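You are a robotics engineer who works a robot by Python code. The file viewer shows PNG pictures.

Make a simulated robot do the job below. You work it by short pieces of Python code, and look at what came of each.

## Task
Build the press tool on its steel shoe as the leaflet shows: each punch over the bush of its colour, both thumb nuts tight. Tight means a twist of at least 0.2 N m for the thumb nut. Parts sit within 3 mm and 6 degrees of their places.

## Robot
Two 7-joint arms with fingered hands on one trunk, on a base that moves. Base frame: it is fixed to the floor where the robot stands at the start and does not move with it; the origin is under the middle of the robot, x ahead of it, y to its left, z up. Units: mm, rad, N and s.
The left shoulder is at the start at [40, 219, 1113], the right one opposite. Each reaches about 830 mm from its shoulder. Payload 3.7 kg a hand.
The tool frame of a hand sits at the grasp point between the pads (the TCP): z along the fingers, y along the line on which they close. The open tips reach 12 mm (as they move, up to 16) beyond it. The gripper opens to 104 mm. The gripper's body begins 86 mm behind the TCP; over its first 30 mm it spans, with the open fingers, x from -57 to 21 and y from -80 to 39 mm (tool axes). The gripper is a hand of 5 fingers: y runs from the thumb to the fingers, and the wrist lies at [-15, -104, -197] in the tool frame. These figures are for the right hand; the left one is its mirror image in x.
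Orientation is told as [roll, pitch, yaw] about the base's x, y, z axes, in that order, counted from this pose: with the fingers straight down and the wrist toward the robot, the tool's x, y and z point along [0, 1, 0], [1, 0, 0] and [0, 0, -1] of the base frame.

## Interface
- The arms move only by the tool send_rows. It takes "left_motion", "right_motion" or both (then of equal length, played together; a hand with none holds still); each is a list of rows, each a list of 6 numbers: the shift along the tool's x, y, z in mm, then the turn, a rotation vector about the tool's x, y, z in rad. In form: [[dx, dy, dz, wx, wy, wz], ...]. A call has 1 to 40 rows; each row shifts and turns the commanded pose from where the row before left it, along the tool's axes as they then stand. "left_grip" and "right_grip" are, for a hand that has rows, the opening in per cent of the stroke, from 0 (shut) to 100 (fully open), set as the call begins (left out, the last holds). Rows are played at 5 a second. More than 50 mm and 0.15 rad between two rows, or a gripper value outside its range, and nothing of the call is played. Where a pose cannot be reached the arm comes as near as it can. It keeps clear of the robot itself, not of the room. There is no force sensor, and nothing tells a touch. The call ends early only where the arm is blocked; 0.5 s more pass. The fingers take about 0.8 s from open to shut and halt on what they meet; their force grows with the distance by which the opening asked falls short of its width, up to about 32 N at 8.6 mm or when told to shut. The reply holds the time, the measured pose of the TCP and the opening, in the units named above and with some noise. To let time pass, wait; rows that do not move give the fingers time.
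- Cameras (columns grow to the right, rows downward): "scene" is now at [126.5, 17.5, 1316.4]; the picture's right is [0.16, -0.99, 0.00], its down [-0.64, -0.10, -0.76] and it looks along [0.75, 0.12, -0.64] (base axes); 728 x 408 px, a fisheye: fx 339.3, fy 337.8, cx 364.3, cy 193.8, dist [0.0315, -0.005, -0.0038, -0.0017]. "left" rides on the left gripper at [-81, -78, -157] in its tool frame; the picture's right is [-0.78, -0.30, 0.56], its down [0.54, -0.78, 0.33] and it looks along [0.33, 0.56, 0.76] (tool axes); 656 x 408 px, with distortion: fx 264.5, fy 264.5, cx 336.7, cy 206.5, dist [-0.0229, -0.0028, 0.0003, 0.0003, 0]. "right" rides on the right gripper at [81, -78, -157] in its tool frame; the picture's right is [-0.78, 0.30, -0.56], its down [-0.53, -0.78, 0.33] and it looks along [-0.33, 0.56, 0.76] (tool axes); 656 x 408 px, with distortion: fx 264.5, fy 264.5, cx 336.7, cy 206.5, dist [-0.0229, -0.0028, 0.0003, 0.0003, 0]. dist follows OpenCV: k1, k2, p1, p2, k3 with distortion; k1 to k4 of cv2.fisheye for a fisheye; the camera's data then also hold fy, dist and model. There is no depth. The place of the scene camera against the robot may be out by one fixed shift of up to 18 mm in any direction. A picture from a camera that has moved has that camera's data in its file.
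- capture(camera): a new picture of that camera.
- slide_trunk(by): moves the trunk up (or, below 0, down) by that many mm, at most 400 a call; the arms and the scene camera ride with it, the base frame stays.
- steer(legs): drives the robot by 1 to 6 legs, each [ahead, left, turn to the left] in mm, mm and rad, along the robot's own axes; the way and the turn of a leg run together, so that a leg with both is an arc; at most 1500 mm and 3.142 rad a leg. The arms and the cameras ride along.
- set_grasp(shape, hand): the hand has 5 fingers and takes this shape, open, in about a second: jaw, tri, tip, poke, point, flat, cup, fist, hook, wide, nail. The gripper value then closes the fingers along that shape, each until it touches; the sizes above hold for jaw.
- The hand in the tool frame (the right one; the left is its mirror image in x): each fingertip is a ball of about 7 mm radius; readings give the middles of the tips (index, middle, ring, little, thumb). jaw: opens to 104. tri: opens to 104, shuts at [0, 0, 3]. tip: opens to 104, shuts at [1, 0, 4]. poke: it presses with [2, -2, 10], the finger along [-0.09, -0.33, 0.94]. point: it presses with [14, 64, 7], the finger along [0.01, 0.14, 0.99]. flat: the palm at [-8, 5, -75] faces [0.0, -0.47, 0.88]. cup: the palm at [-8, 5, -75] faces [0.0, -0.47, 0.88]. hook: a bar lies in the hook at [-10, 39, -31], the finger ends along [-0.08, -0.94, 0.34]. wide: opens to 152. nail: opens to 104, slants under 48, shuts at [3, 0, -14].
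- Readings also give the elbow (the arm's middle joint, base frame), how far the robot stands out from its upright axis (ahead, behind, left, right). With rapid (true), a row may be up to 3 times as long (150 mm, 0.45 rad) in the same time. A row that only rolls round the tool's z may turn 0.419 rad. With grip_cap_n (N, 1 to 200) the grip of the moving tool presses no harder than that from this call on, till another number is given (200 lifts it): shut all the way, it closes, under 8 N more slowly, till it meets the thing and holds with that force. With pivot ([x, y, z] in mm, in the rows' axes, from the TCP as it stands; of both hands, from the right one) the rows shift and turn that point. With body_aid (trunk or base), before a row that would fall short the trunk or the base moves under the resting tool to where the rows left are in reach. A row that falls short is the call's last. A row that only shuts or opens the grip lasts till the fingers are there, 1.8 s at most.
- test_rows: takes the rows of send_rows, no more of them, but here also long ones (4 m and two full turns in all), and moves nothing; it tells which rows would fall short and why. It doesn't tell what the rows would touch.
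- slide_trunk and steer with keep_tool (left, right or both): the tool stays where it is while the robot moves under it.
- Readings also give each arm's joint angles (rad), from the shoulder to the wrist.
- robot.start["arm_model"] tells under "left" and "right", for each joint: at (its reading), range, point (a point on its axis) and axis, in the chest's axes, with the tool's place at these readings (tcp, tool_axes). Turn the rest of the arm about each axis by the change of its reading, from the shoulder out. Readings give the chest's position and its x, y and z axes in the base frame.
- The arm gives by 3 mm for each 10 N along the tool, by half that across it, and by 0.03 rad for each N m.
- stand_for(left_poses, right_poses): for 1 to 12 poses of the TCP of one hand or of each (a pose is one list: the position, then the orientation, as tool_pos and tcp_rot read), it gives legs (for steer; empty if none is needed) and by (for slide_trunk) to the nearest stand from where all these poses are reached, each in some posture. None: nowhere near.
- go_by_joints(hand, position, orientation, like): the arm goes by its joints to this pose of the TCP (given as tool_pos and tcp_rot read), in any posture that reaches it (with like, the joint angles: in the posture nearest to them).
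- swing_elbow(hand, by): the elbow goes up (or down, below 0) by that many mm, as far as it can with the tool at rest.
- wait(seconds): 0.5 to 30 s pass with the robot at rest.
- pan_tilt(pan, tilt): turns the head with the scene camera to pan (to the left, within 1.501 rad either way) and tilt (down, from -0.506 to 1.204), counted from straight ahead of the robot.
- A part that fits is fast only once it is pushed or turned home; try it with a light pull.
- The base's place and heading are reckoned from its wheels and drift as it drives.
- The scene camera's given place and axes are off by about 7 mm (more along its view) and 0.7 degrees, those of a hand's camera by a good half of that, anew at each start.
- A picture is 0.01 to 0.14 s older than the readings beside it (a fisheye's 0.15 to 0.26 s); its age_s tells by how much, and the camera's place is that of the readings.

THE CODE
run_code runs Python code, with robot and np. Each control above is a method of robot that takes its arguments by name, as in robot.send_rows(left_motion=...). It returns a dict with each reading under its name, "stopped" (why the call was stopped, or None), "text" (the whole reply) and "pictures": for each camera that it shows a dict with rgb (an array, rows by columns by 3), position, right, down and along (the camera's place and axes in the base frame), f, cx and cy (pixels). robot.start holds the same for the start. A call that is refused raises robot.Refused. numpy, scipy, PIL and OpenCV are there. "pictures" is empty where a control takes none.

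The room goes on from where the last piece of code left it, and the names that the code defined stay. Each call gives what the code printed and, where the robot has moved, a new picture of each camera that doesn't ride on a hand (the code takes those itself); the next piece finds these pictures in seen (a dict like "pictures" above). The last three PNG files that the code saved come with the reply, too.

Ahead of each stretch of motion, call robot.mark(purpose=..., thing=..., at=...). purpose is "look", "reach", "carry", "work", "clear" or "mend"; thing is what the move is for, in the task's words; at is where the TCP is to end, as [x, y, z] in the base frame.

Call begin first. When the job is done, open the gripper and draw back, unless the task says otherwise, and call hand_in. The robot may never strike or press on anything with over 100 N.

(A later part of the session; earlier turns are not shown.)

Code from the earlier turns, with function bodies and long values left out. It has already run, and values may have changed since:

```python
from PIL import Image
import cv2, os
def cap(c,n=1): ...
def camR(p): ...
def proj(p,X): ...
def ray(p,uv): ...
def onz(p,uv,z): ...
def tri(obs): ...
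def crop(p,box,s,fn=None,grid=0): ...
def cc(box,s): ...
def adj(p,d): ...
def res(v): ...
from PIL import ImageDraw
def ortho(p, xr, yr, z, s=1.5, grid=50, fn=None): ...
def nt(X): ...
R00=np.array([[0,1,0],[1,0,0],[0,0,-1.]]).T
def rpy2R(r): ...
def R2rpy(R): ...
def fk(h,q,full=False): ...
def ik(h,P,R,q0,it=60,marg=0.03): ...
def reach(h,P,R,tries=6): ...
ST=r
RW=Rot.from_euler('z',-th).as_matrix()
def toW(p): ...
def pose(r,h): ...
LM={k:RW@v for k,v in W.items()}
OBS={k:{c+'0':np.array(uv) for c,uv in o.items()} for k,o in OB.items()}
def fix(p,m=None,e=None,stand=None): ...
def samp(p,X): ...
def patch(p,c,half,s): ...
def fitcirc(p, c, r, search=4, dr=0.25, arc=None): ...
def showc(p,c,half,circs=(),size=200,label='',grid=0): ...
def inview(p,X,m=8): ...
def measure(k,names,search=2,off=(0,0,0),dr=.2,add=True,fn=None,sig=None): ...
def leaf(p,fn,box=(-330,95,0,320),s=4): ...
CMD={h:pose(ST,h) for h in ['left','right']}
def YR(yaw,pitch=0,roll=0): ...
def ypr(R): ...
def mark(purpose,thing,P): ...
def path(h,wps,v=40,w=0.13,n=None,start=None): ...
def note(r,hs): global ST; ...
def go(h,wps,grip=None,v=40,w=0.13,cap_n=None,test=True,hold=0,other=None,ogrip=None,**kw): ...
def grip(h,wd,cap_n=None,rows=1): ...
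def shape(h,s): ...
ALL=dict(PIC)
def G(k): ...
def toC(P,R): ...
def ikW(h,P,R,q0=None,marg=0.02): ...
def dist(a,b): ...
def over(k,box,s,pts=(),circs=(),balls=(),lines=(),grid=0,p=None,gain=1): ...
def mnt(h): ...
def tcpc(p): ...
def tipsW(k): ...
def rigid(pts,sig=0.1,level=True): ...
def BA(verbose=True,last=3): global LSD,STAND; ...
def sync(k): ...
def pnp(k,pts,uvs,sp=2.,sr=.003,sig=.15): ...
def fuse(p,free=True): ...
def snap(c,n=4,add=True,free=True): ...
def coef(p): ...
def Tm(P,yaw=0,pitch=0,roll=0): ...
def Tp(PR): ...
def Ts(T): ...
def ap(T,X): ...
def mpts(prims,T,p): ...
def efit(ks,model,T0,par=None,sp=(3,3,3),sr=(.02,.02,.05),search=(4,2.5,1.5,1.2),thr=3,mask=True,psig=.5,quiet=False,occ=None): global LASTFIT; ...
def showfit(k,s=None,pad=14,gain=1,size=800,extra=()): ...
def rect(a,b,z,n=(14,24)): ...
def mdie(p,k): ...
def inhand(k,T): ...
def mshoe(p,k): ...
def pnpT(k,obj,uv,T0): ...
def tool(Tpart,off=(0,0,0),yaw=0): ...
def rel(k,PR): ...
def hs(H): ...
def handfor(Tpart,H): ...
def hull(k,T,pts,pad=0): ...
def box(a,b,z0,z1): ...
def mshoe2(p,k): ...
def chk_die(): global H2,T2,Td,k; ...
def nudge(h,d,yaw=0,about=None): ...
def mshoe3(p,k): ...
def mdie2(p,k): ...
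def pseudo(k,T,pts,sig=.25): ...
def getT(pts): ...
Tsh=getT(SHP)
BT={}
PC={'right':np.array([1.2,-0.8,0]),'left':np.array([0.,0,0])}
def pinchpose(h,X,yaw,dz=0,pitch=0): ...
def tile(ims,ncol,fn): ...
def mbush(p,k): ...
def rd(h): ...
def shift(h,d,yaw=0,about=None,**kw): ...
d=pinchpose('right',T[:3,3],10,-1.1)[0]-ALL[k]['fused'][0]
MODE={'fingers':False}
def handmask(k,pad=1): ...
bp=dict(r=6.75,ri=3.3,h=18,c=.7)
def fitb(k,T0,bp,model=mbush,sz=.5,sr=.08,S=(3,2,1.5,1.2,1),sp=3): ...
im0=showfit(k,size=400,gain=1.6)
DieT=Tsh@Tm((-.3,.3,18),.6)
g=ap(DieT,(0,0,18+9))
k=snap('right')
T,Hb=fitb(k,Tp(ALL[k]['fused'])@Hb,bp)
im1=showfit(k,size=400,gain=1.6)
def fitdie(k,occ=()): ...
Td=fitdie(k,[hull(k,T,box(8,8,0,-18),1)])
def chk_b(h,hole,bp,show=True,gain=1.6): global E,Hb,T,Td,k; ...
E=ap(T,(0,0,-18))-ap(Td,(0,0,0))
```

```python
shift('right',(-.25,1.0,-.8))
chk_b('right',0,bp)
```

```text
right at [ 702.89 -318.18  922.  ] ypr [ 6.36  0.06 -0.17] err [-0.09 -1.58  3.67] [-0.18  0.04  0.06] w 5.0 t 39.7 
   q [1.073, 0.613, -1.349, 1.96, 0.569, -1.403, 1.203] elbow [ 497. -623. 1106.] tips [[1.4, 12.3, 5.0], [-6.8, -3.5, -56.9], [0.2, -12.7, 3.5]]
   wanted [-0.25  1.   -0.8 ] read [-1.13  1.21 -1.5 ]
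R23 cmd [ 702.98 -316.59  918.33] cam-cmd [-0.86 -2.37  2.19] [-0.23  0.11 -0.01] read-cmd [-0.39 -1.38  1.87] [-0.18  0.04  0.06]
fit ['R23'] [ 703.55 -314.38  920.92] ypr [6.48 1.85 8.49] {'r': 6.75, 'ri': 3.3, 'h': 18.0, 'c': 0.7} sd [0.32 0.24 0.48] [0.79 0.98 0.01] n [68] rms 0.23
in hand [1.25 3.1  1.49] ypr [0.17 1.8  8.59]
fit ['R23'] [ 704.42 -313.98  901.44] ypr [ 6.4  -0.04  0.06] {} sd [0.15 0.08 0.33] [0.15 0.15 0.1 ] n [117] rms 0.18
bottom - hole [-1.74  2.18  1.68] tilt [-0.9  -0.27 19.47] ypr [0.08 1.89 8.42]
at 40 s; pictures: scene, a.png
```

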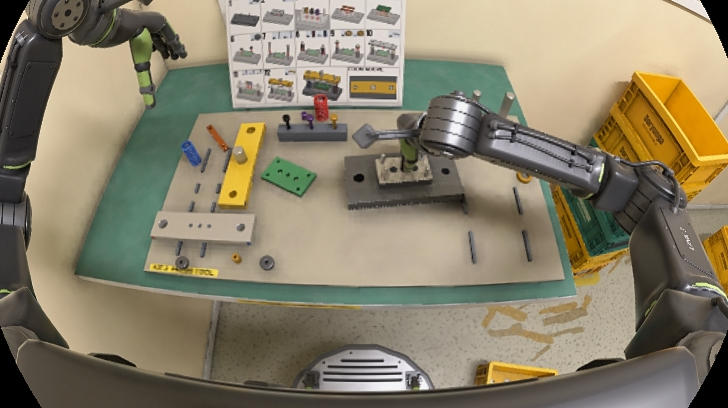

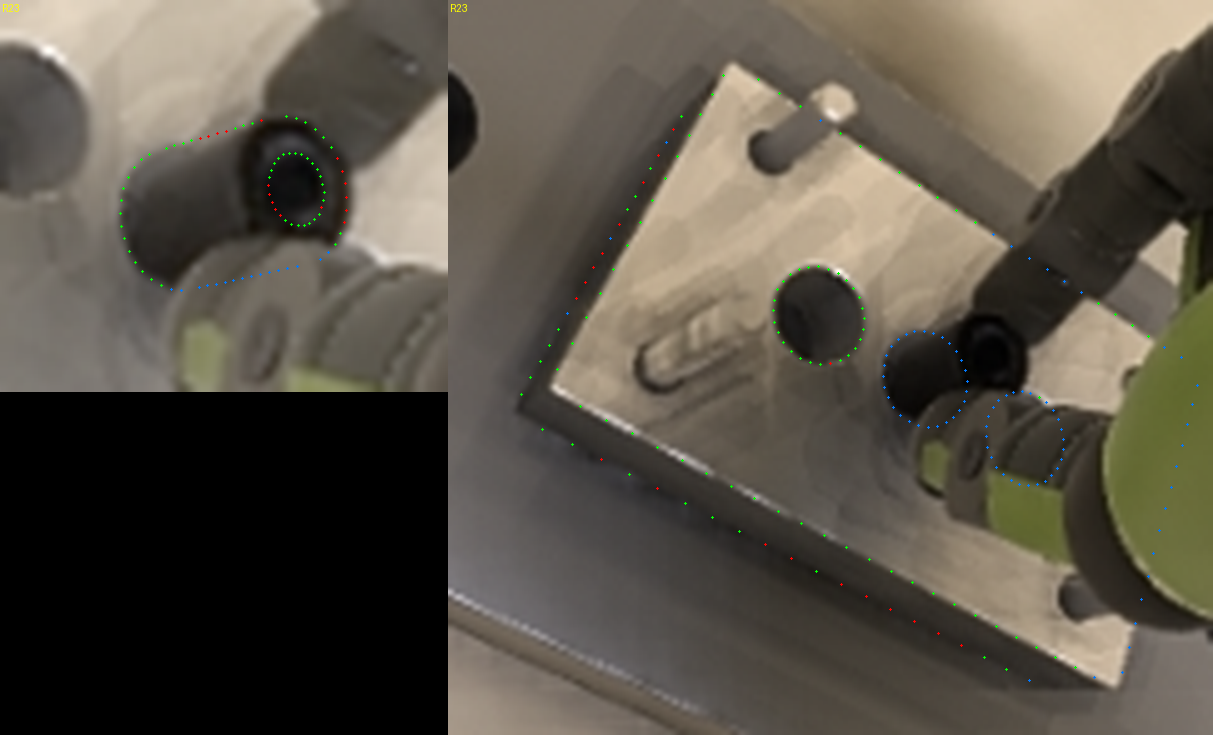

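```python
Hb=inhand('R23',Tm(T[:3,3],6.4,0,-.8))
go('right',[nudge('right',(.6,.4,-1)),nudge('right',(.6,.4,-7))],v=3)
def chk_b(h,hole,bp,gain=1.6,sr=.002):
    global k,T,Hb,Td,E
    k=snap(h); T,Hb=fitb(k,Tp(ALL[k]['fused'])@Hb,bp,sr=sr); im1=showfit(k,size=500,gain=gain)
    Td=fitdie(k,[hull(k,T,box(8,8,0,-18),1)]); E=ap(T,(0,0,-18))-ap(Td,(0,hole,0)); print('bottom - hole',E,'tilt',Ts(np.linalg.inv(Td)@T))
    tile([im1,showfit(k,size=800)],2,'a.png')
chk_b('right',0,bp)
```

```text
right at [ 704.21 -316.77  914.3 ] ypr [ 6.36  0.06 -0.17] err [ 0.63 -0.57  2.97] [-0.18  0.04  0.06] w 5.0 t 40.6 
   q [1.059, 0.607, -1.356, 1.946, 0.552, -1.391, 1.204] elbow [ 496. -620. 1102.] tips [[1.2, 10.7, 5.0], [-6.8, -3.5, -56.9], [-0.3, -12.8, 2.9]]
R24 cmd [ 703.58 -316.19  911.33] cam-cmd [-1.16 -1.93  1.97] [-0.21  0.11 -0.04] read-cmd [ 0.33 -0.37  1.17] [-0.18  0.04  0.06]
fit ['R24'] [ 704.4  -313.33  913.57] ypr [ 6.39 -0.   -0.8 ] {'r': 6.75, 'ri': 3.3, 'h': 18.0, 'c': 0.7} sd [0.29 0.21 0.47] [0.11 0.11 0.01] n [62] rms 0.23
in hand [1.38 3.32 1.41] ypr [ 0.09 -0.05 -0.7 ]
fit ['R24'] [ 704.55 -314.04  901.54] ypr [ 6.39 -0.08  0.04] {} sd [0.14 0.07 0.32] [0.15 0.15 0.1 ] n [120] rms 0.17
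bottom - hole [-0.12  0.46 -5.96] tilt [-0.05  0.73 12.03] ypr [ 0.    0.08 -0.84]
at 41 s; pictures: scene, a.png
```

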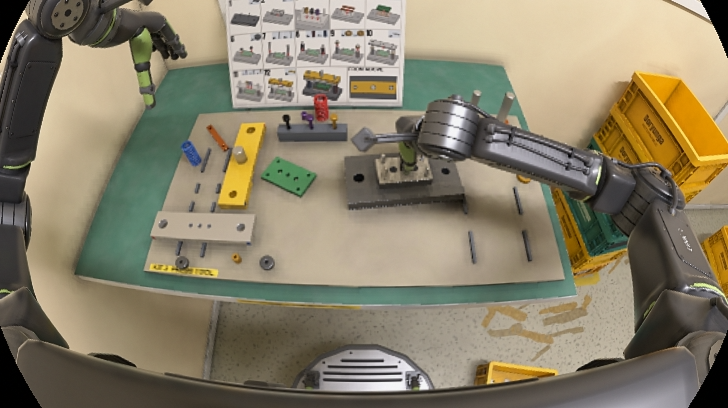

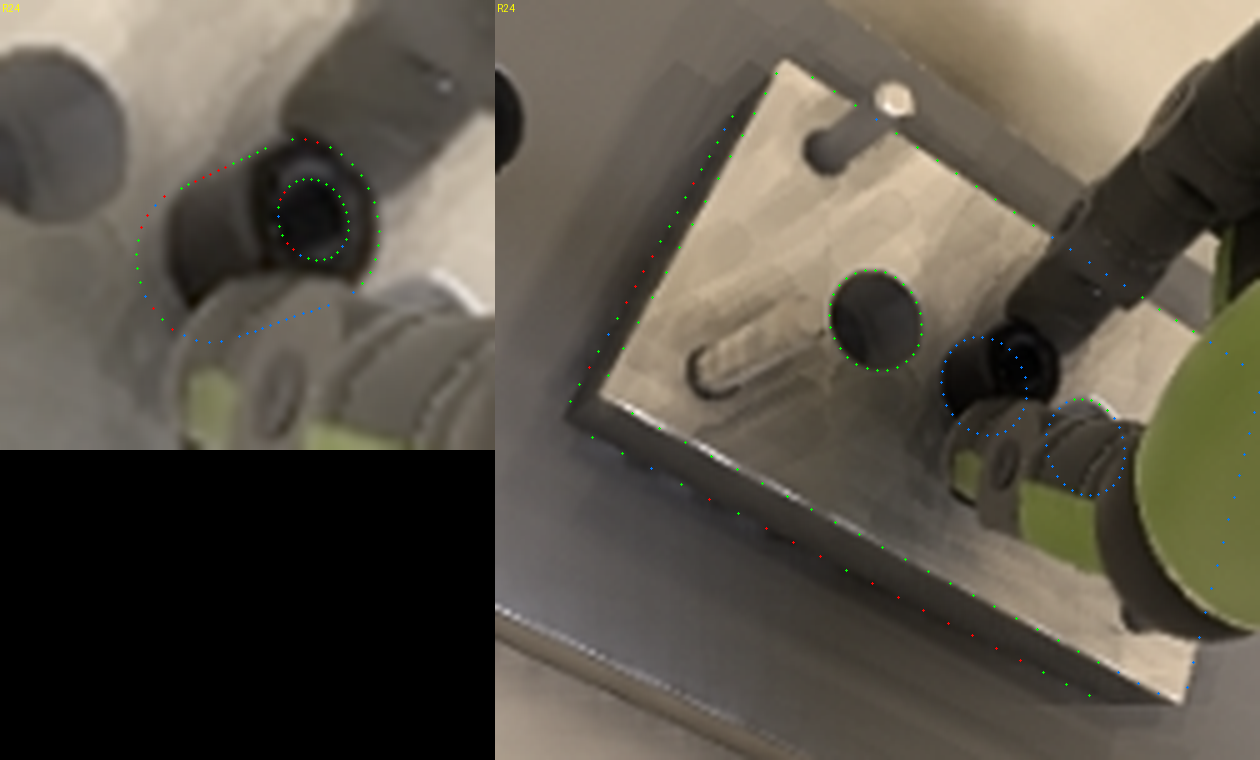

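```python
mark('clear','black bush',(704,-316,950))
go('right',[nudge('right',(0,0,.5))],grip=26,hold=1)
go('right',[nudge('right',(0,-2,25))],v=20)
k=snap('right'); over(k,(230,190,400,350),6,gain=1.4).save('a.png')
```

```text
right at [ 702.69 -317.34  914.9 ] ypr [ 6.36  0.06 -0.17] err [-0.89 -1.15  3.07] [-0.18  0.04  0.06] w 25.5 t 42.3 
   q [1.058, 0.606, -1.356, 1.95, 0.552, -1.393, 1.206] elbow [ 496. -617. 1105.] tips [[0.1, 20.2, 3.5], [-9.2, -4.5, -47.7], [0.1, -22.1, 2.7]]
right at [ 703.23 -317.34  941.2 ] ypr [ 6.36  0.06 -0.17] err [-0.35  0.85  4.37] [-0.18  0.04  0.06] w 25.4 t 43.1 
   q [1.115, 0.616, -1.344, 1.979, 0.613, -1.431, 1.204] elbow [ 503. -619. 1116.] tips [[0.1, 20.2, 3.5], [-8.2, -4.5, -47.0], [0.1, -22.1, 2.7]]
R25 cmd [ 703.58 -318.19  936.83] cam-cmd [-2.45 -0.54  1.71] [-0.23  0.03 -0.04] read-cmd [-0.65  1.05  2.57] [-0.18  0.04  0.06]
at 43 s; pictures: scene, a.png
```

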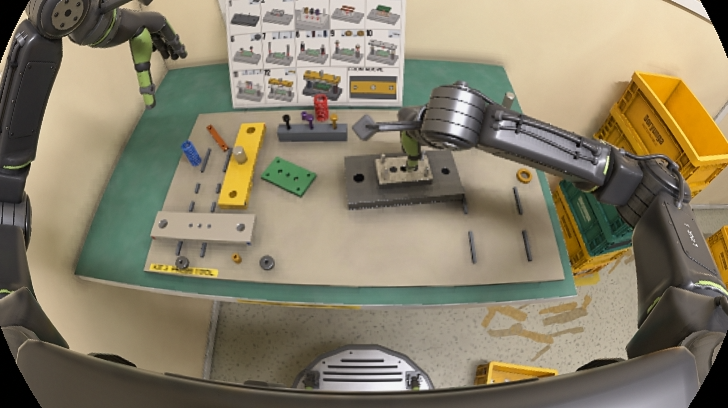

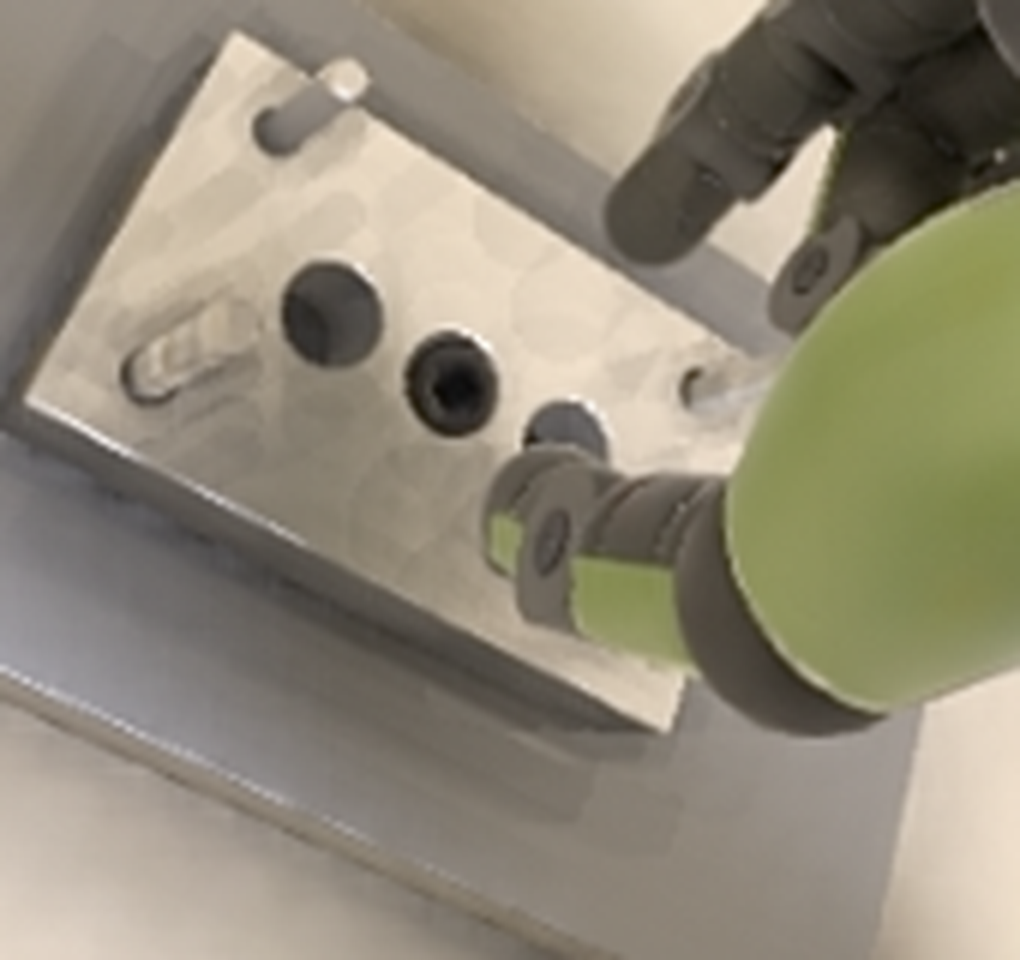

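```python
tile([crop(ALL['R3'],(230,0,400,100),5,grid=20),crop(ALL['S2'],(425,75,525,150),7,grid=20)],2,'a.png')
tile([crop(ALL['R17'],(340,230,656,408),4,grid=50)],1,'b.png')
ims=[showc(G(kk),np.array([860,-510,863.]),110,size=560,grid=20,label=kk) for kk in ['R3','S2','R2']]; tile(ims,3,'c.png')
```

```text
at 43 s; pictures: a.png, b.png, c.png
```

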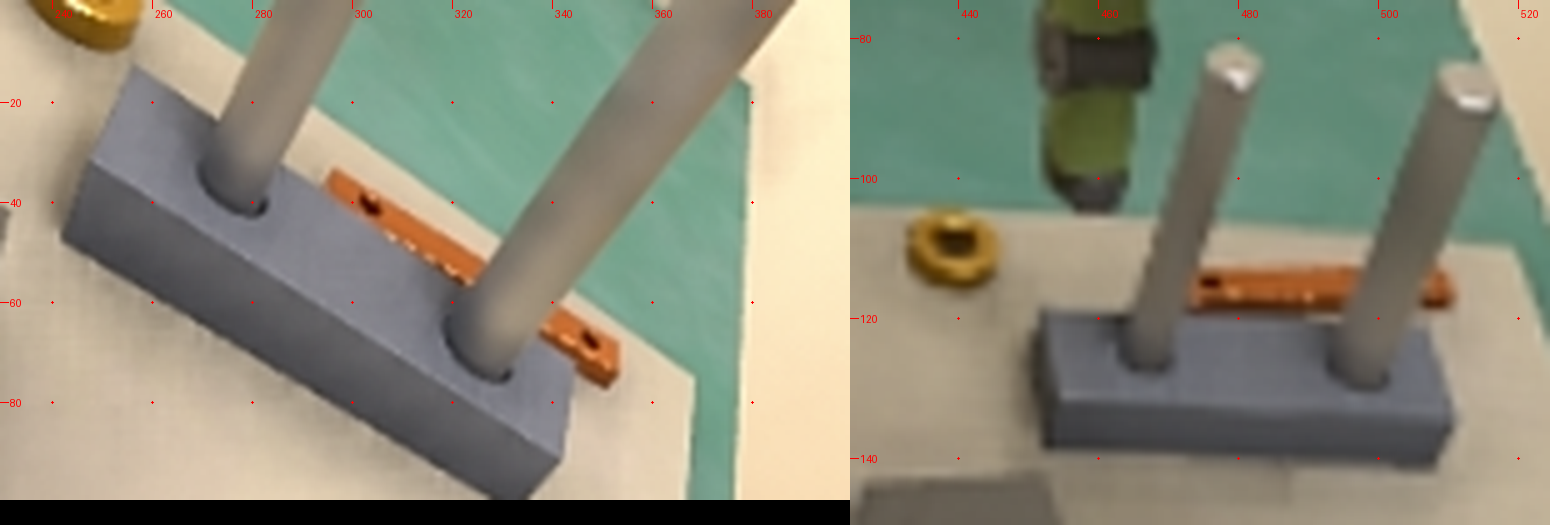

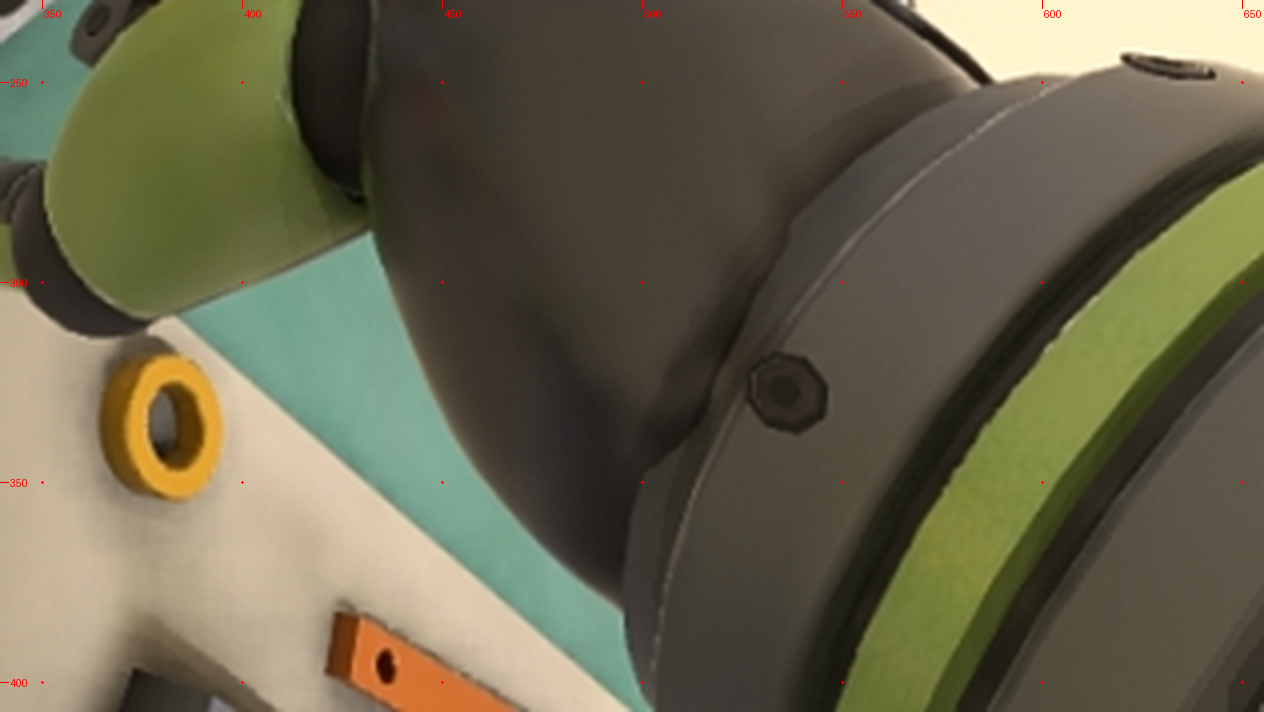

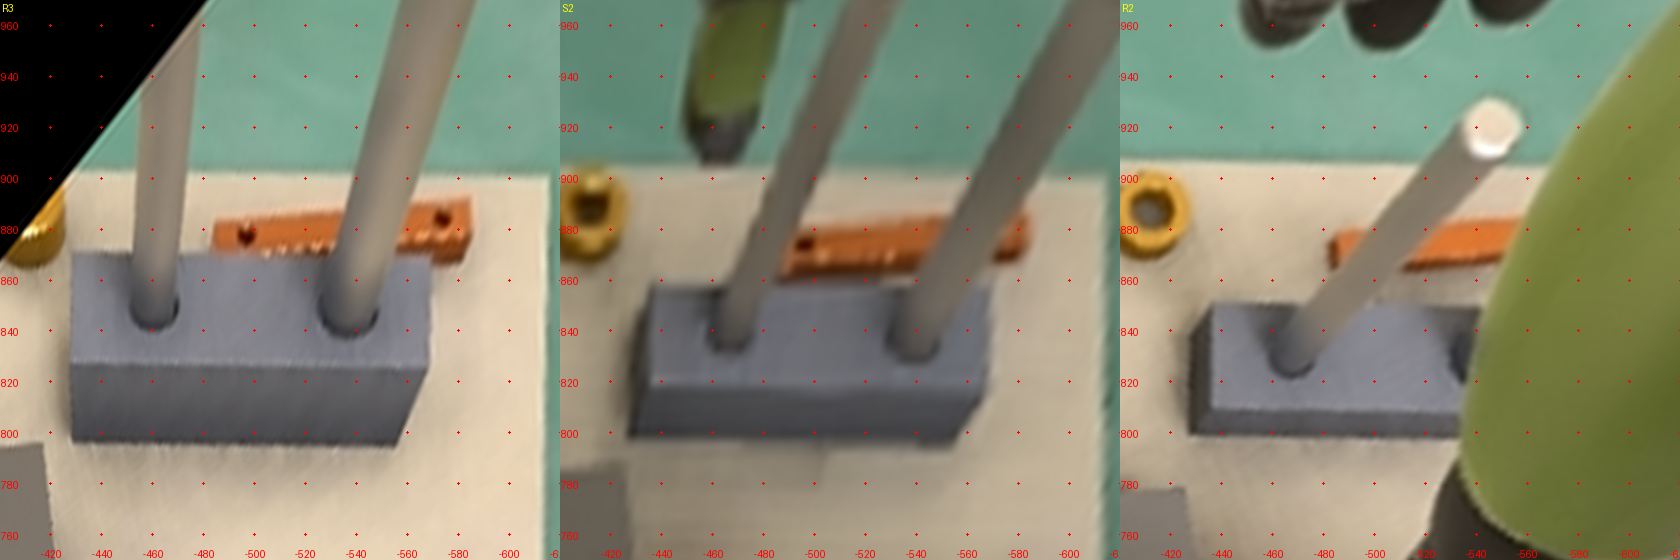

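```python
def mstrip(p,k):
    cp=ap(np.linalg.inv(CURT),G(k)['position']); sx=np.sign(cp[0]); sy=np.sign(cp[1]); a,b,h=p['a'],p['b'],p['h']
    return [('c',(0,y,0),p['r']) for y in (-38,38)]+rect(a,b,0,n=(6,24))+[('l',(sx*a,-b,-h),(sx*a,b,-h),24),('l',(-a,sy*b,-h),(a,sy*b,-h),6)]
MZ=859.
c=onz(G('L2'),(367,227),866); c2=onz(G('L2'),(403,240),866); print(c,c2); v=c-c2
CURT=Tm((c+c2)/2,np.degrees(np.arctan2(v[1],v[0]))-90)
St1,stp=efit(['L2','L0'],mstrip,CURT,dict(a=6,b=48,h=6,r=3.5),psig=2,sr=(.002,.002,.03),search=(2,1.5,1.2,1)); ims=[showfit('L2',size=500),showfit('L0',size=500)]
CURT=Tm((873,-532,866),4.5)
St2,_=efit(['R3','R17','R2'],mstrip,CURT,stp,psig=.3,sr=(.002,.002,.03),search=(2,1.5,1.2,1),occ={'R3':[[(315,62),(350,10),(385,0),(332,76)],[(256,13),(345,74),(335,100),(243,48)]],'R2':[[(322,243),(366,218),(374,228),(330,248)]]},mask=True); ims+=[showfit('R3',size=500),showfit('R17',size=500)]
tile(ims,4,'a.png')
def mpil(p,k): return [('y',(0,0),p['r'],-85,-4,24),('c',(0,0,-1),p['r'],'far'),('c',(0,0,-1),p['r'])]
X1=tri([(G('S2'),(479.3,84)),(G('R2'),(367.5,223.5)),(G('R7'),(445.5,123.5))]); X2=tri([(G('S2'),(512.5,86.5)),(G('R0'),OBS['pil2']['R0']),(G('R7'),(480,164))]); print(X1,X2)
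P1,pp1=efit(['R2','R7','R0','S2','R3'],mpil,Tm(X1[0]),dict(r=7.5),psig=1,sr=(.02,.02,1e-4)); ims=[showfit(kk,size=400) for kk in ['R2','R7','R3']]
P2,pp2=efit(['R7','R0','S2','R3'],mpil,Tm(X2[0]),dict(r=9.5),psig=1,sr=(.02,.02,1e-4)); ims+=[showfit(kk,size=400) for kk in ['R7','R3','S2']]
tile(ims,6,'b.png')
def mring(p,k): return [('c',(0,0,0),p['r']),('c',(0,0,0),p['ri']),('c',(0,0,-p['h']),p['r'],'near')]
Rg1,rp1=efit(['R17','R2','R7'],mring,Tm((887,-411,867)),dict(r=14,ri=8.3,h=8),psig=1.5,sr=(1e-4,)*3); ims=[showfit(kk,size=300) for kk in ['R17','R2','R7']]
Rg2,rp2=efit(['R3','R0','S2'],mring,Tm(onz(G('R3'),(343.5,152),867)),dict(r=16,ri=10.3,h=8),psig=1.5,sr=(1e-4,)*3); ims+=[showfit(kk,size=300) for kk in ['R3','R0']]
tile(ims,5,'c.png')
```

```text
[858.09 124.52 866.  ] [799.71  74.21 866.  ]
fit ['L2', 'L0'] [828.98  99.04 867.59] ypr [-48.96   0.01   0.03] {'a': 6.79, 'b': 49.88, 'h': 8.56, 'r': 3.24} sd [0.24 0.12 0.37] [0.11 0.11 0.14] n [145, 144] rms 0.19
fit ['R3', 'R17', 'R2'] [ 874.33 -533.31  866.6 ] ypr [ 4.79 -0.   -0.11] {'a': 6.9, 'b': 49.76, 'h': 8.08, 'r': 3.42} sd [0.17 0.14 0.13] [0.1  0.11 0.22] n [97, 56, 40] rms 0.21
(array([ 821.15, -458.7 ,  995.15]), [array([0.2, 0.1]), array([0.1, 0. ]), array([-0.2, -0.3])]) (array([ 822.78, -529.1 ,  994.  ]), [array([0.3, 0.1]), array([-0.3,  0.1]), array([ 0.3, -0.4])])
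fit ['R2', 'R7', 'R0', 'S2', 'R3'] [ 819.66 -457.98  998.87] ypr [ 0.   -0.93 -0.01] {'r': 7.61} sd [0.23 0.14 0.15] [0.16 0.3  0.01] n [92, 75, 92, 92, 8] rms 0.20
fit ['R7', 'R0', 'S2', 'R3'] [ 817.93 -527.23  998.77] ypr [ 0.   -1.16 -0.39] {'r': 9.75} sd [0.4  0.25 0.2 ] [0.23 0.43 0.01] n [47, 92, 92, 37] rms 0.19
fit ['R17', 'R2', 'R7'] [ 884.79 -410.98  867.95] ypr [0. 0. 0.] {'r': 14.62, 'ri': 8.69, 'h': 9.34} sd [0.15 0.13 0.2 ] [0.01 0.01 0.01] n [62, 72, 70] rms 0.21
fit ['R3', 'R0', 'S2'] [ 716.49 -578.46  866.59] ypr [-0.  0. -0.] {'r': 13.68, 'ri': 13.46, 'h': 8.4} sd [0.76 0.6  0.85] [0.01 0.01 0.01] n [65, 70, 66] rms 0.28
at 43 s; pictures: a.png, b.png, c.png
```

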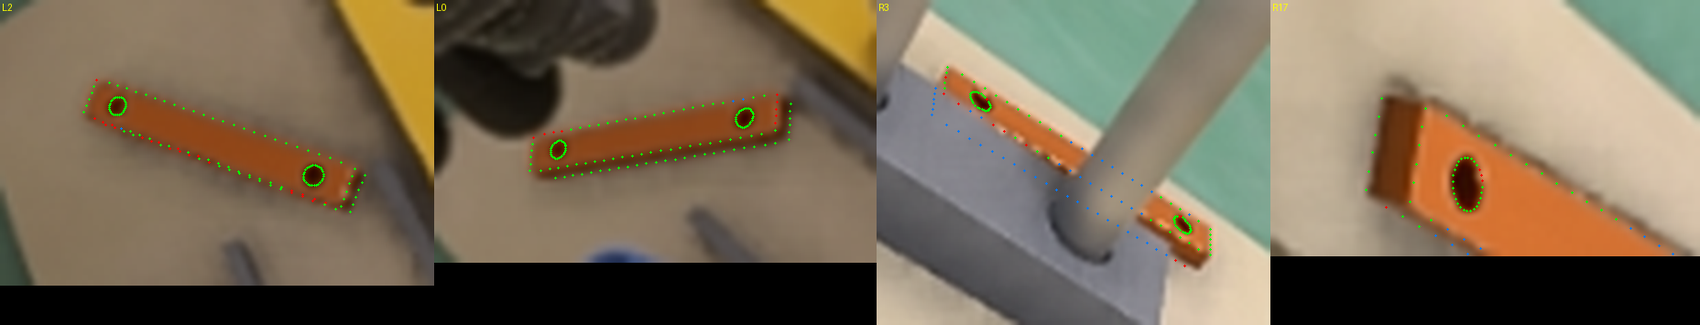

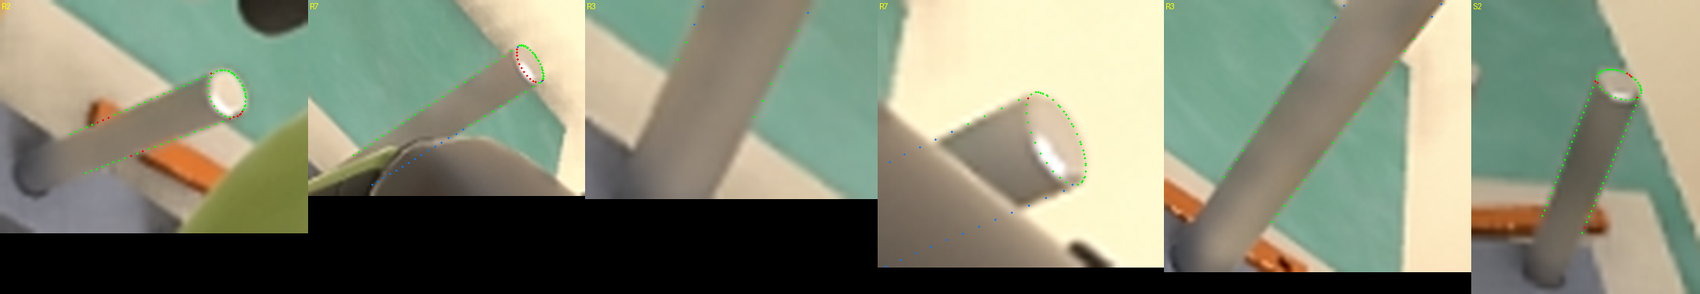

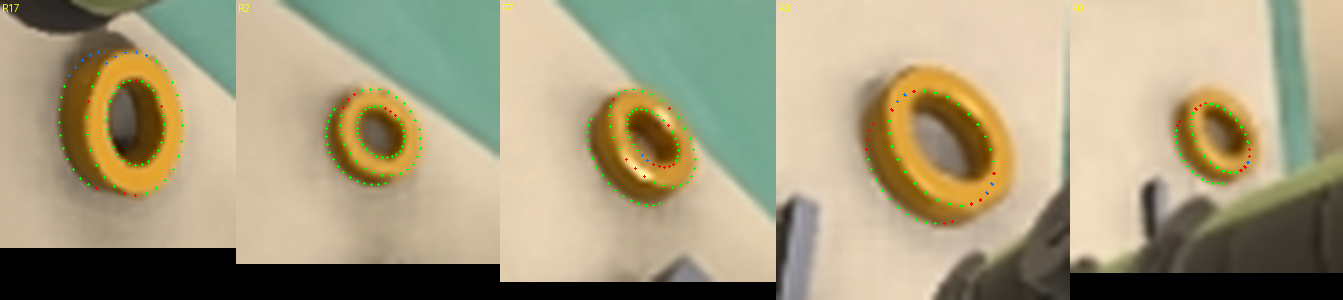

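```python
def mpunch(p,k): return [('c',(0,0,-.5),p['r']),('c',(0,0,-p['h']),p['r'],'near'),('y',(0,0),p['rs'],-34,-20,8)]
PU={};ims=[]
for n,a,b in [('K',(472.8,164.5),(102.5,79.5)),('P',(507,143),(142,105)),('G',(544,119),(178.5,130.5))]:
    X,e=tri([(G('L2'),a),(G('R2'),b)]); PU[n],pup=efit(['L2','R2'],mpunch,Tm(X),dict(r=7.5,h=6,rs=3.5),psig=1.5,sr=(1e-3,1e-3,1e-4),search=(2,1.5,1.2,1)); ims+=[showfit(kk,size=250,gain=1.4) for kk in ['L2','R2']]
tile(ims,6,'a.png')
def mspring(p,k): return [('c',(0,0,0),p['r'],'far'),('y',(0,0),p['r'],-p['h']+3,-3,16),('c',(0,0,-p['h']),p['r'],'near'),('c',(0,0,0),p['ri'])]
X,e=tri([(G('L2'),(491.5,110)),(G('R2'),(182.5,89.5))]); print(X,e)
SpR,sprp=efit(['L2','R2'],mspring,Tm(X),dict(r=15,ri=11,h=62),psig=3,sr=(1e-3,1e-3,1e-4)); ims=[showfit(kk,size=350) for kk in ['L2','R2']]
X,e=tri([(G('L2'),(370,272)),(G('L0'),OBS['sprB']['L0'])]); print(X,e)
SpB,spbp=efit(['L2','L0'],mspring,Tm(X),dict(r=13,ri=9,h=62),psig=3,sr=(1e-3,1e-3,1e-4)); ims+=[showfit(kk,size=350) for kk in ['L2','L0']]
def mnut(p,k): return [('c',(0,0,0),p['r']),('c',(0,0,0),p['ri']),('c',(0,0,-p['h']),p['r'],'near')]
N1,nutp=efit(['L0','R0'],mnut,Tm(LM['nut1']),dict(r=14,ri=3.5,h=7),psig=2,sr=(1e-3,1e-3,1e-4)); ims+=[showfit(kk,size=350) for kk in ['L0','R0']]
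tile(ims,6,'b.png'); print(LM['nut2'])
# hand seen from the head, drawn on the plane through the thumb
def handview(k,PR,y,s=4):
    P_,R_=PR; xs=np.arange(90,-90,-1/s); zs=np.arange(-200,25,1/s); X,Z=np.meshgrid(xs,zs)
    uv=proj(G(k),P_+np.c_[X.ravel(),np.full(X.size,y),Z.ravel()]@R_.T).reshape(X.shape+(2,)).astype(np.float32)
    im=Image.fromarray(cv2.remap(ALL[k]['rgb'],uv[...,0],uv[...,1],cv2.INTER_CUBIC)); d=ImageDraw.Draw(im)
    for x in range(-80,81,10):
        for z in range(-200,21,10): a,b=(90-x)*s,(z+200)*s; d.ellipse([a-1,b-1,a+1,b+1],fill=(255,0,0) if x else (0,255,255))
    return im
tile([handview('S2',tcpc(ALL['R2']),-58),handview('S18',ALL['R17']['fused'],-45)],2,'c.png')
```

```text
fit ['L2', 'R2'] [825.79 -78.59 922.54] ypr [-0.  0. -0.] {'r': 7.76, 'h': 7.21, 'rs': 3.62} sd [0.13 0.1  0.26] [0.06 0.06 0.01] n [58, 56] rms 0.19
fit ['L2', 'R2'] [ 825.42 -128.3   922.28] ypr [0. 0. 0.] {'r': 7.84, 'h': 7.73, 'rs': 3.82} sd [0.15 0.09 0.27] [0.06 0.06 0.01] n [58, 60] rms 0.19
fit ['L2', 'R2'] [ 824.86 -178.38  921.79] ypr [-0.   -0.    0.01] {'r': 7.63, 'h': 7.47, 'rs': 3.85} sd [0.15 0.09 0.27] [0.06 0.06 0.01] n [60, 59] rms 0.23
[ 885.   -144.83  918.39] [array([-0.1, -0.3]), array([-0.2,  0.2])]
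fit ['L2', 'R2'] [ 886.34 -144.41  917.98] ypr [-0. -0.  0.] {'r': 14.43, 'ri': 11.24, 'h': 58.12} sd [0.15 0.07 0.25] [0.05 0.06 0.01] n [91, 87] rms 0.21
[760.21 132.05 918.86] [array([-0.3,  0. ]), array([ 0.3, -0.1])]
fit ['L2', 'L0'] [761.48 133.84 918.34] ypr [0.   0.01 0.02] {'r': 12.56, 'ri': 9.58, 'h': 57.92} sd [0.22 0.18 0.48] [0.06 0.06 0.01] n [84, 91] rms 0.21
fit ['L0', 'R0'] [527.49 -73.47 874.52] ypr [0. 0. 0.] {'r': 12.47, 'ri': 3.49, 'h': 9.04} sd [0.11 0.08 0.25] [0.06 0.06 0.01] n [69, 72] rms 0.22
[518.61  92.24 874.63]
at 43 s; pictures: a.png, b.png, c.png
```

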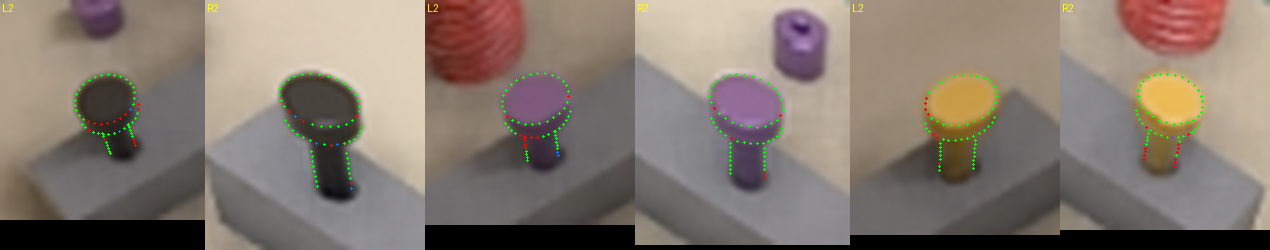

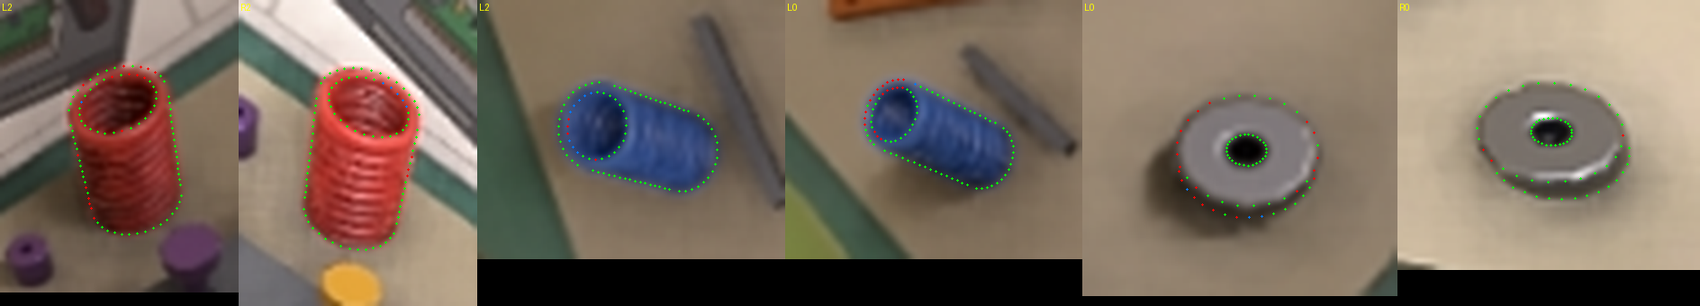

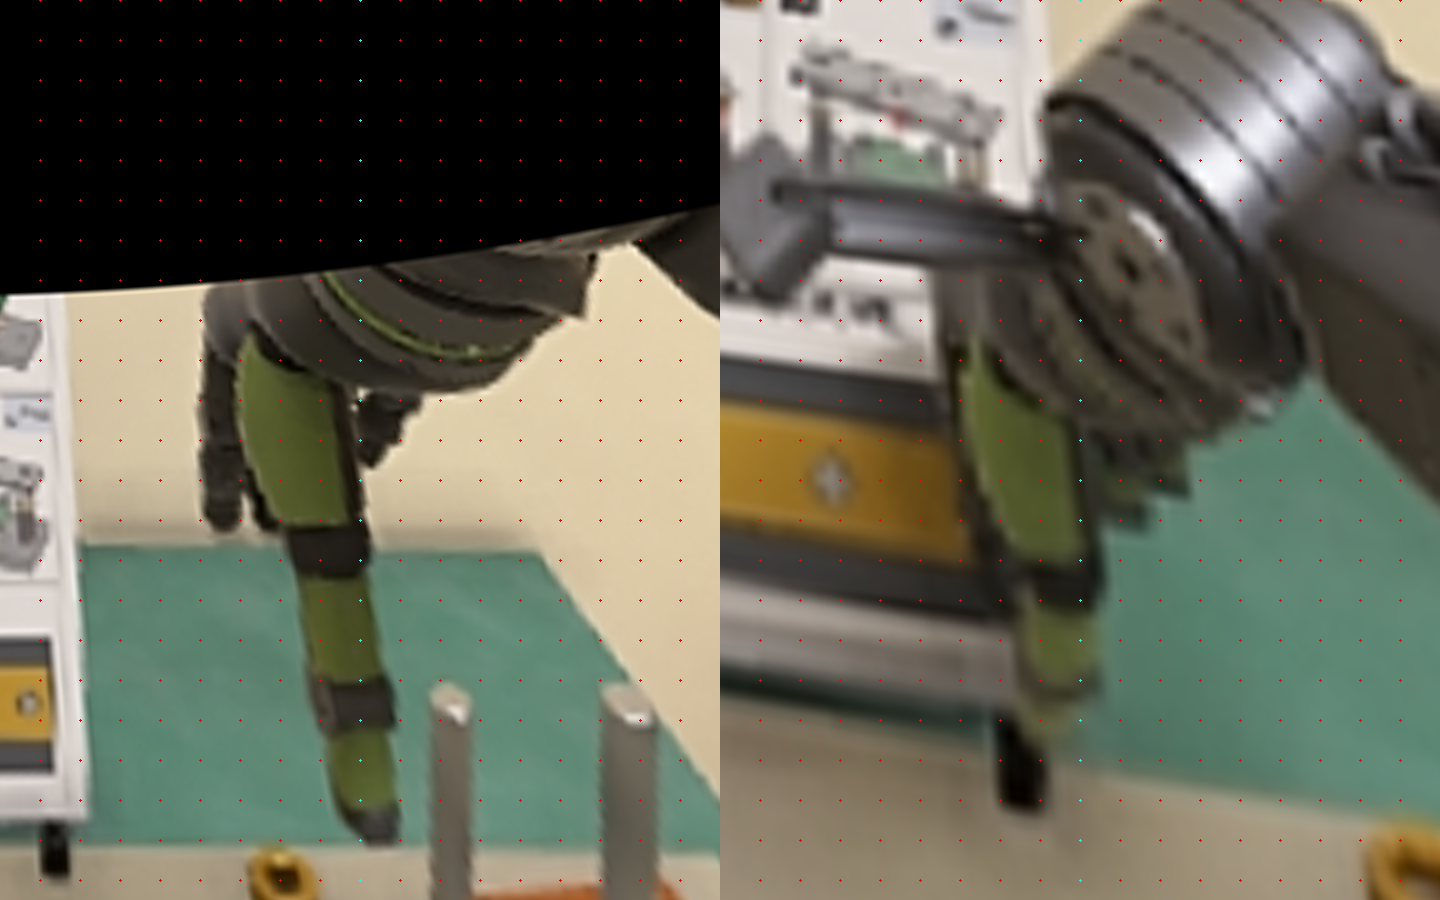

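```python
for uv in [(207,320),(203,350),(200,375)]: print('wall foot',onz(G('S2'),uv,0))
print('table left',onz(G('S2'),(70,270),856),onz(G('S2'),(163,64),856))
for a,b in [((115.5,72),(96,107))]: pass
print('junction',tri([(G('L0'),(54,174)),(G('L2'),(96,108))]),tri([(G('L0'),(80,181)),(G('L2'),(120,121))]))
for yaw in [-60,-70,-80]:
    q=ST['left_joint angles']
    for s in np.linspace(0,1,12):
        P_=CMD['left'][0]*(1-s)+s*np.array([533.6,-15.7,876]); q,e=ikW('left',P_,YR(yaw*s),q)
    el=RW@(np.array(ST['chest position'])+np.array(ST['chest axes']).T@fk('left',q,True)[2][3]); print(yaw,q,round(e,1),el)
    go('left',[((560,0,980),YR(yaw*.8)),((533.6,-15.7,905),YR(yaw)),((533.6,-15.7,876),None)],test=2)
```

```text
wall foot [564.71 437.57   0.  ]
wall foot [431.28 437.01   0.  ]
wall foot [322.15 437.48   0.  ]
table left [473.66 376.81 856.  ] [1146.1   385.47  856.  ]
junction (array([1192.49,  407.07, 1238.41]), [array([0.5, 0.1]), array([-0.5, -0.2])]) (array([1172.32,  394.38, 1198.28]), [array([-0.3, -0.1]), array([0.3, 0.1])])
-60 [ 0.17  1.28 -0.66  2.25  1.21 -0.77 -0.29] 0.0 [ 291.55  285.43 1134.02]
every row is in reach
left fingertips at the last pose, as now bent (base frame): [[542.0, 144.0, 875.0], [553.0, 157.0, 874.0], [564.0, 170.0, 878.0], [571.0, 183.0, 897.0], [453.0, 221.0, 876.0]]
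-70 [ 0.2   1.24 -0.64  2.19  1.39 -0.86 -0.57] 0.0 [ 297.26  281.17 1123.65]
every row is in reach
left fingertips at the last pose, as now bent (base frame): [[534.0, 138.0, 875.0], [547.0, 148.0, 874.0], [561.0, 159.0, 878.0], [570.0, 171.0, 897.0], [460.0, 229.0, 876.0]]
-80 [ 0.24  1.19 -0.63  2.13  1.51 -0.99 -0.8 ] 0.0 [ 305.41  274.76 1110.27]
every row is in reach
left fingertips at the last pose, as now bent (base frame): [[525.0, 132.0, 875.0], [540.0, 140.0, 874.0], [555.0, 148.0, 878.0], [566.0, 159.0, 897.0], [469.0, 235.0, 876.0]]
at 43 s; pictures: scene
```

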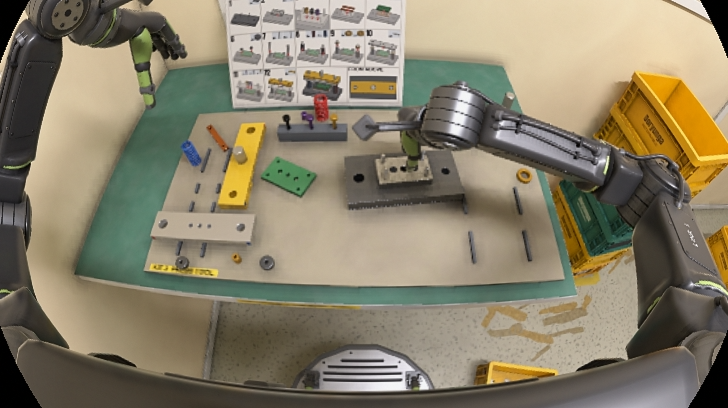

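```python
CMD['left']=(np.array([706.3,55.6,1139.7]),YR(0.1))
mark('reach','gold bush',(533.6,-15.7,876))
shape('left','tip')
go('left',[((570,5,1000),YR(-62)),((533.6,-15.7,908),YR(-80))],grip=28,other=[((700,-330,965),None),((680,-560,1020),YR(5))])
k=snap('left'); kR=snap('right')
bpG=dict(r=6.75,ri=2.6,h=18,c=.7)
T,Hb=fitb(k,BT['bushG']@Tm((0,0,0),-80),bpG,sr=1e-4,S=(5,3,2,1.2,1)); im=showfit(k,size=400)
over(k,(0,0,656,408),2,balls=[(t,6.3) for t in tipsW(k)[[0,4]]]).save('a.png'); tile([over(k,(300,190,390,310),7,balls=[(t,6.3) for t in tipsW(k)[[0,4]]],gain=1.4),im],2,'b.png'); crop(ALL[kR],(0,0,656,408),2,'c.png')
```

```text
left at [ 706.01   55.25 1140.4 ] ypr [ 0.23  0.06 -0.11] err [-0.29 -0.35  0.7 ] [-0.11  0.06  0.13] w 103.3 t 44.0 
   q [1.094, 0.953, -0.557, 1.99, 1.052, -1.765, 0.674] elbow [ 438.  234. 1161.] tips [[0.3, 57.6, 2.6], [9.0, -4.3, -46.4], [0.1, -58.7, 1.2]]
[[0.3, 57.6, 2.6], [9.0, -4.3, -46.4], [25.7, -7.3, -52.7], [35.9, -9.6, -56.9], [0.1, -58.7, 1.2]]
left at [534.34 -17.54 906.6 ] ypr [-80.1   -0.17  -0.11] err [ 0.74 -1.84 -1.4 ] [-0.19  0.08 -0.1 ] w 26.4 t 46.9 
   q [0.209, 1.18, -0.49, 2.185, 1.536, -1.084, -0.756] elbow [ 303.  274. 1109.] tips [[-0.1, 20.4, 3.7], [8.1, -3.7, -47.1], [-0.2, -22.9, 4.1]]
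right at [ 678.13 -562.06 1023.8 ] ypr [ 4.87  0.11 -0.11] err [-1.87 -2.06  3.8 ] [-0.12  0.1  -0.13] w 25.4 t 46.9 
   q [1.124, 1.356, -1.105, 2.087, 1.103, -1.126, 0.7] elbow [ 339. -762. 1206.] tips [[0.1, 20.2, 3.5], [-8.2, -4.5, -47.0], [0.1, -22.1, 2.7]]
L26 cmd [533.6 -15.7 908. ] cam-cmd [ 0.61 -3.3  -1.64] [-0.16  0.01  0.  ] read-cmd [ 0.74 -2.14 -1.  ] [-0.19  0.08 -0.1 ]
R27 cmd [ 680. -560. 1020.] cam-cmd [-1.35 -1.95  2.55] [-0.05  0.01 -0.19] read-cmd [-2.17 -1.86  2.  ] [-0.12  0.1  -0.13]
fit ['L26'] [531.45 -15.08 877.05] ypr [-80.   0.   0.] {'r': 6.75, 'ri': 2.6, 'h': 18.0, 'c': 0.7} sd [0.23 0.18 0.47] [0.01 0.01 0.01] n [82] rms 0.26
in hand [ -2.54  -2.1  -30.23] ypr [0.03 0.09 0.04]
at 47 s; pictures: scene, a.png, b.png, c.png
```

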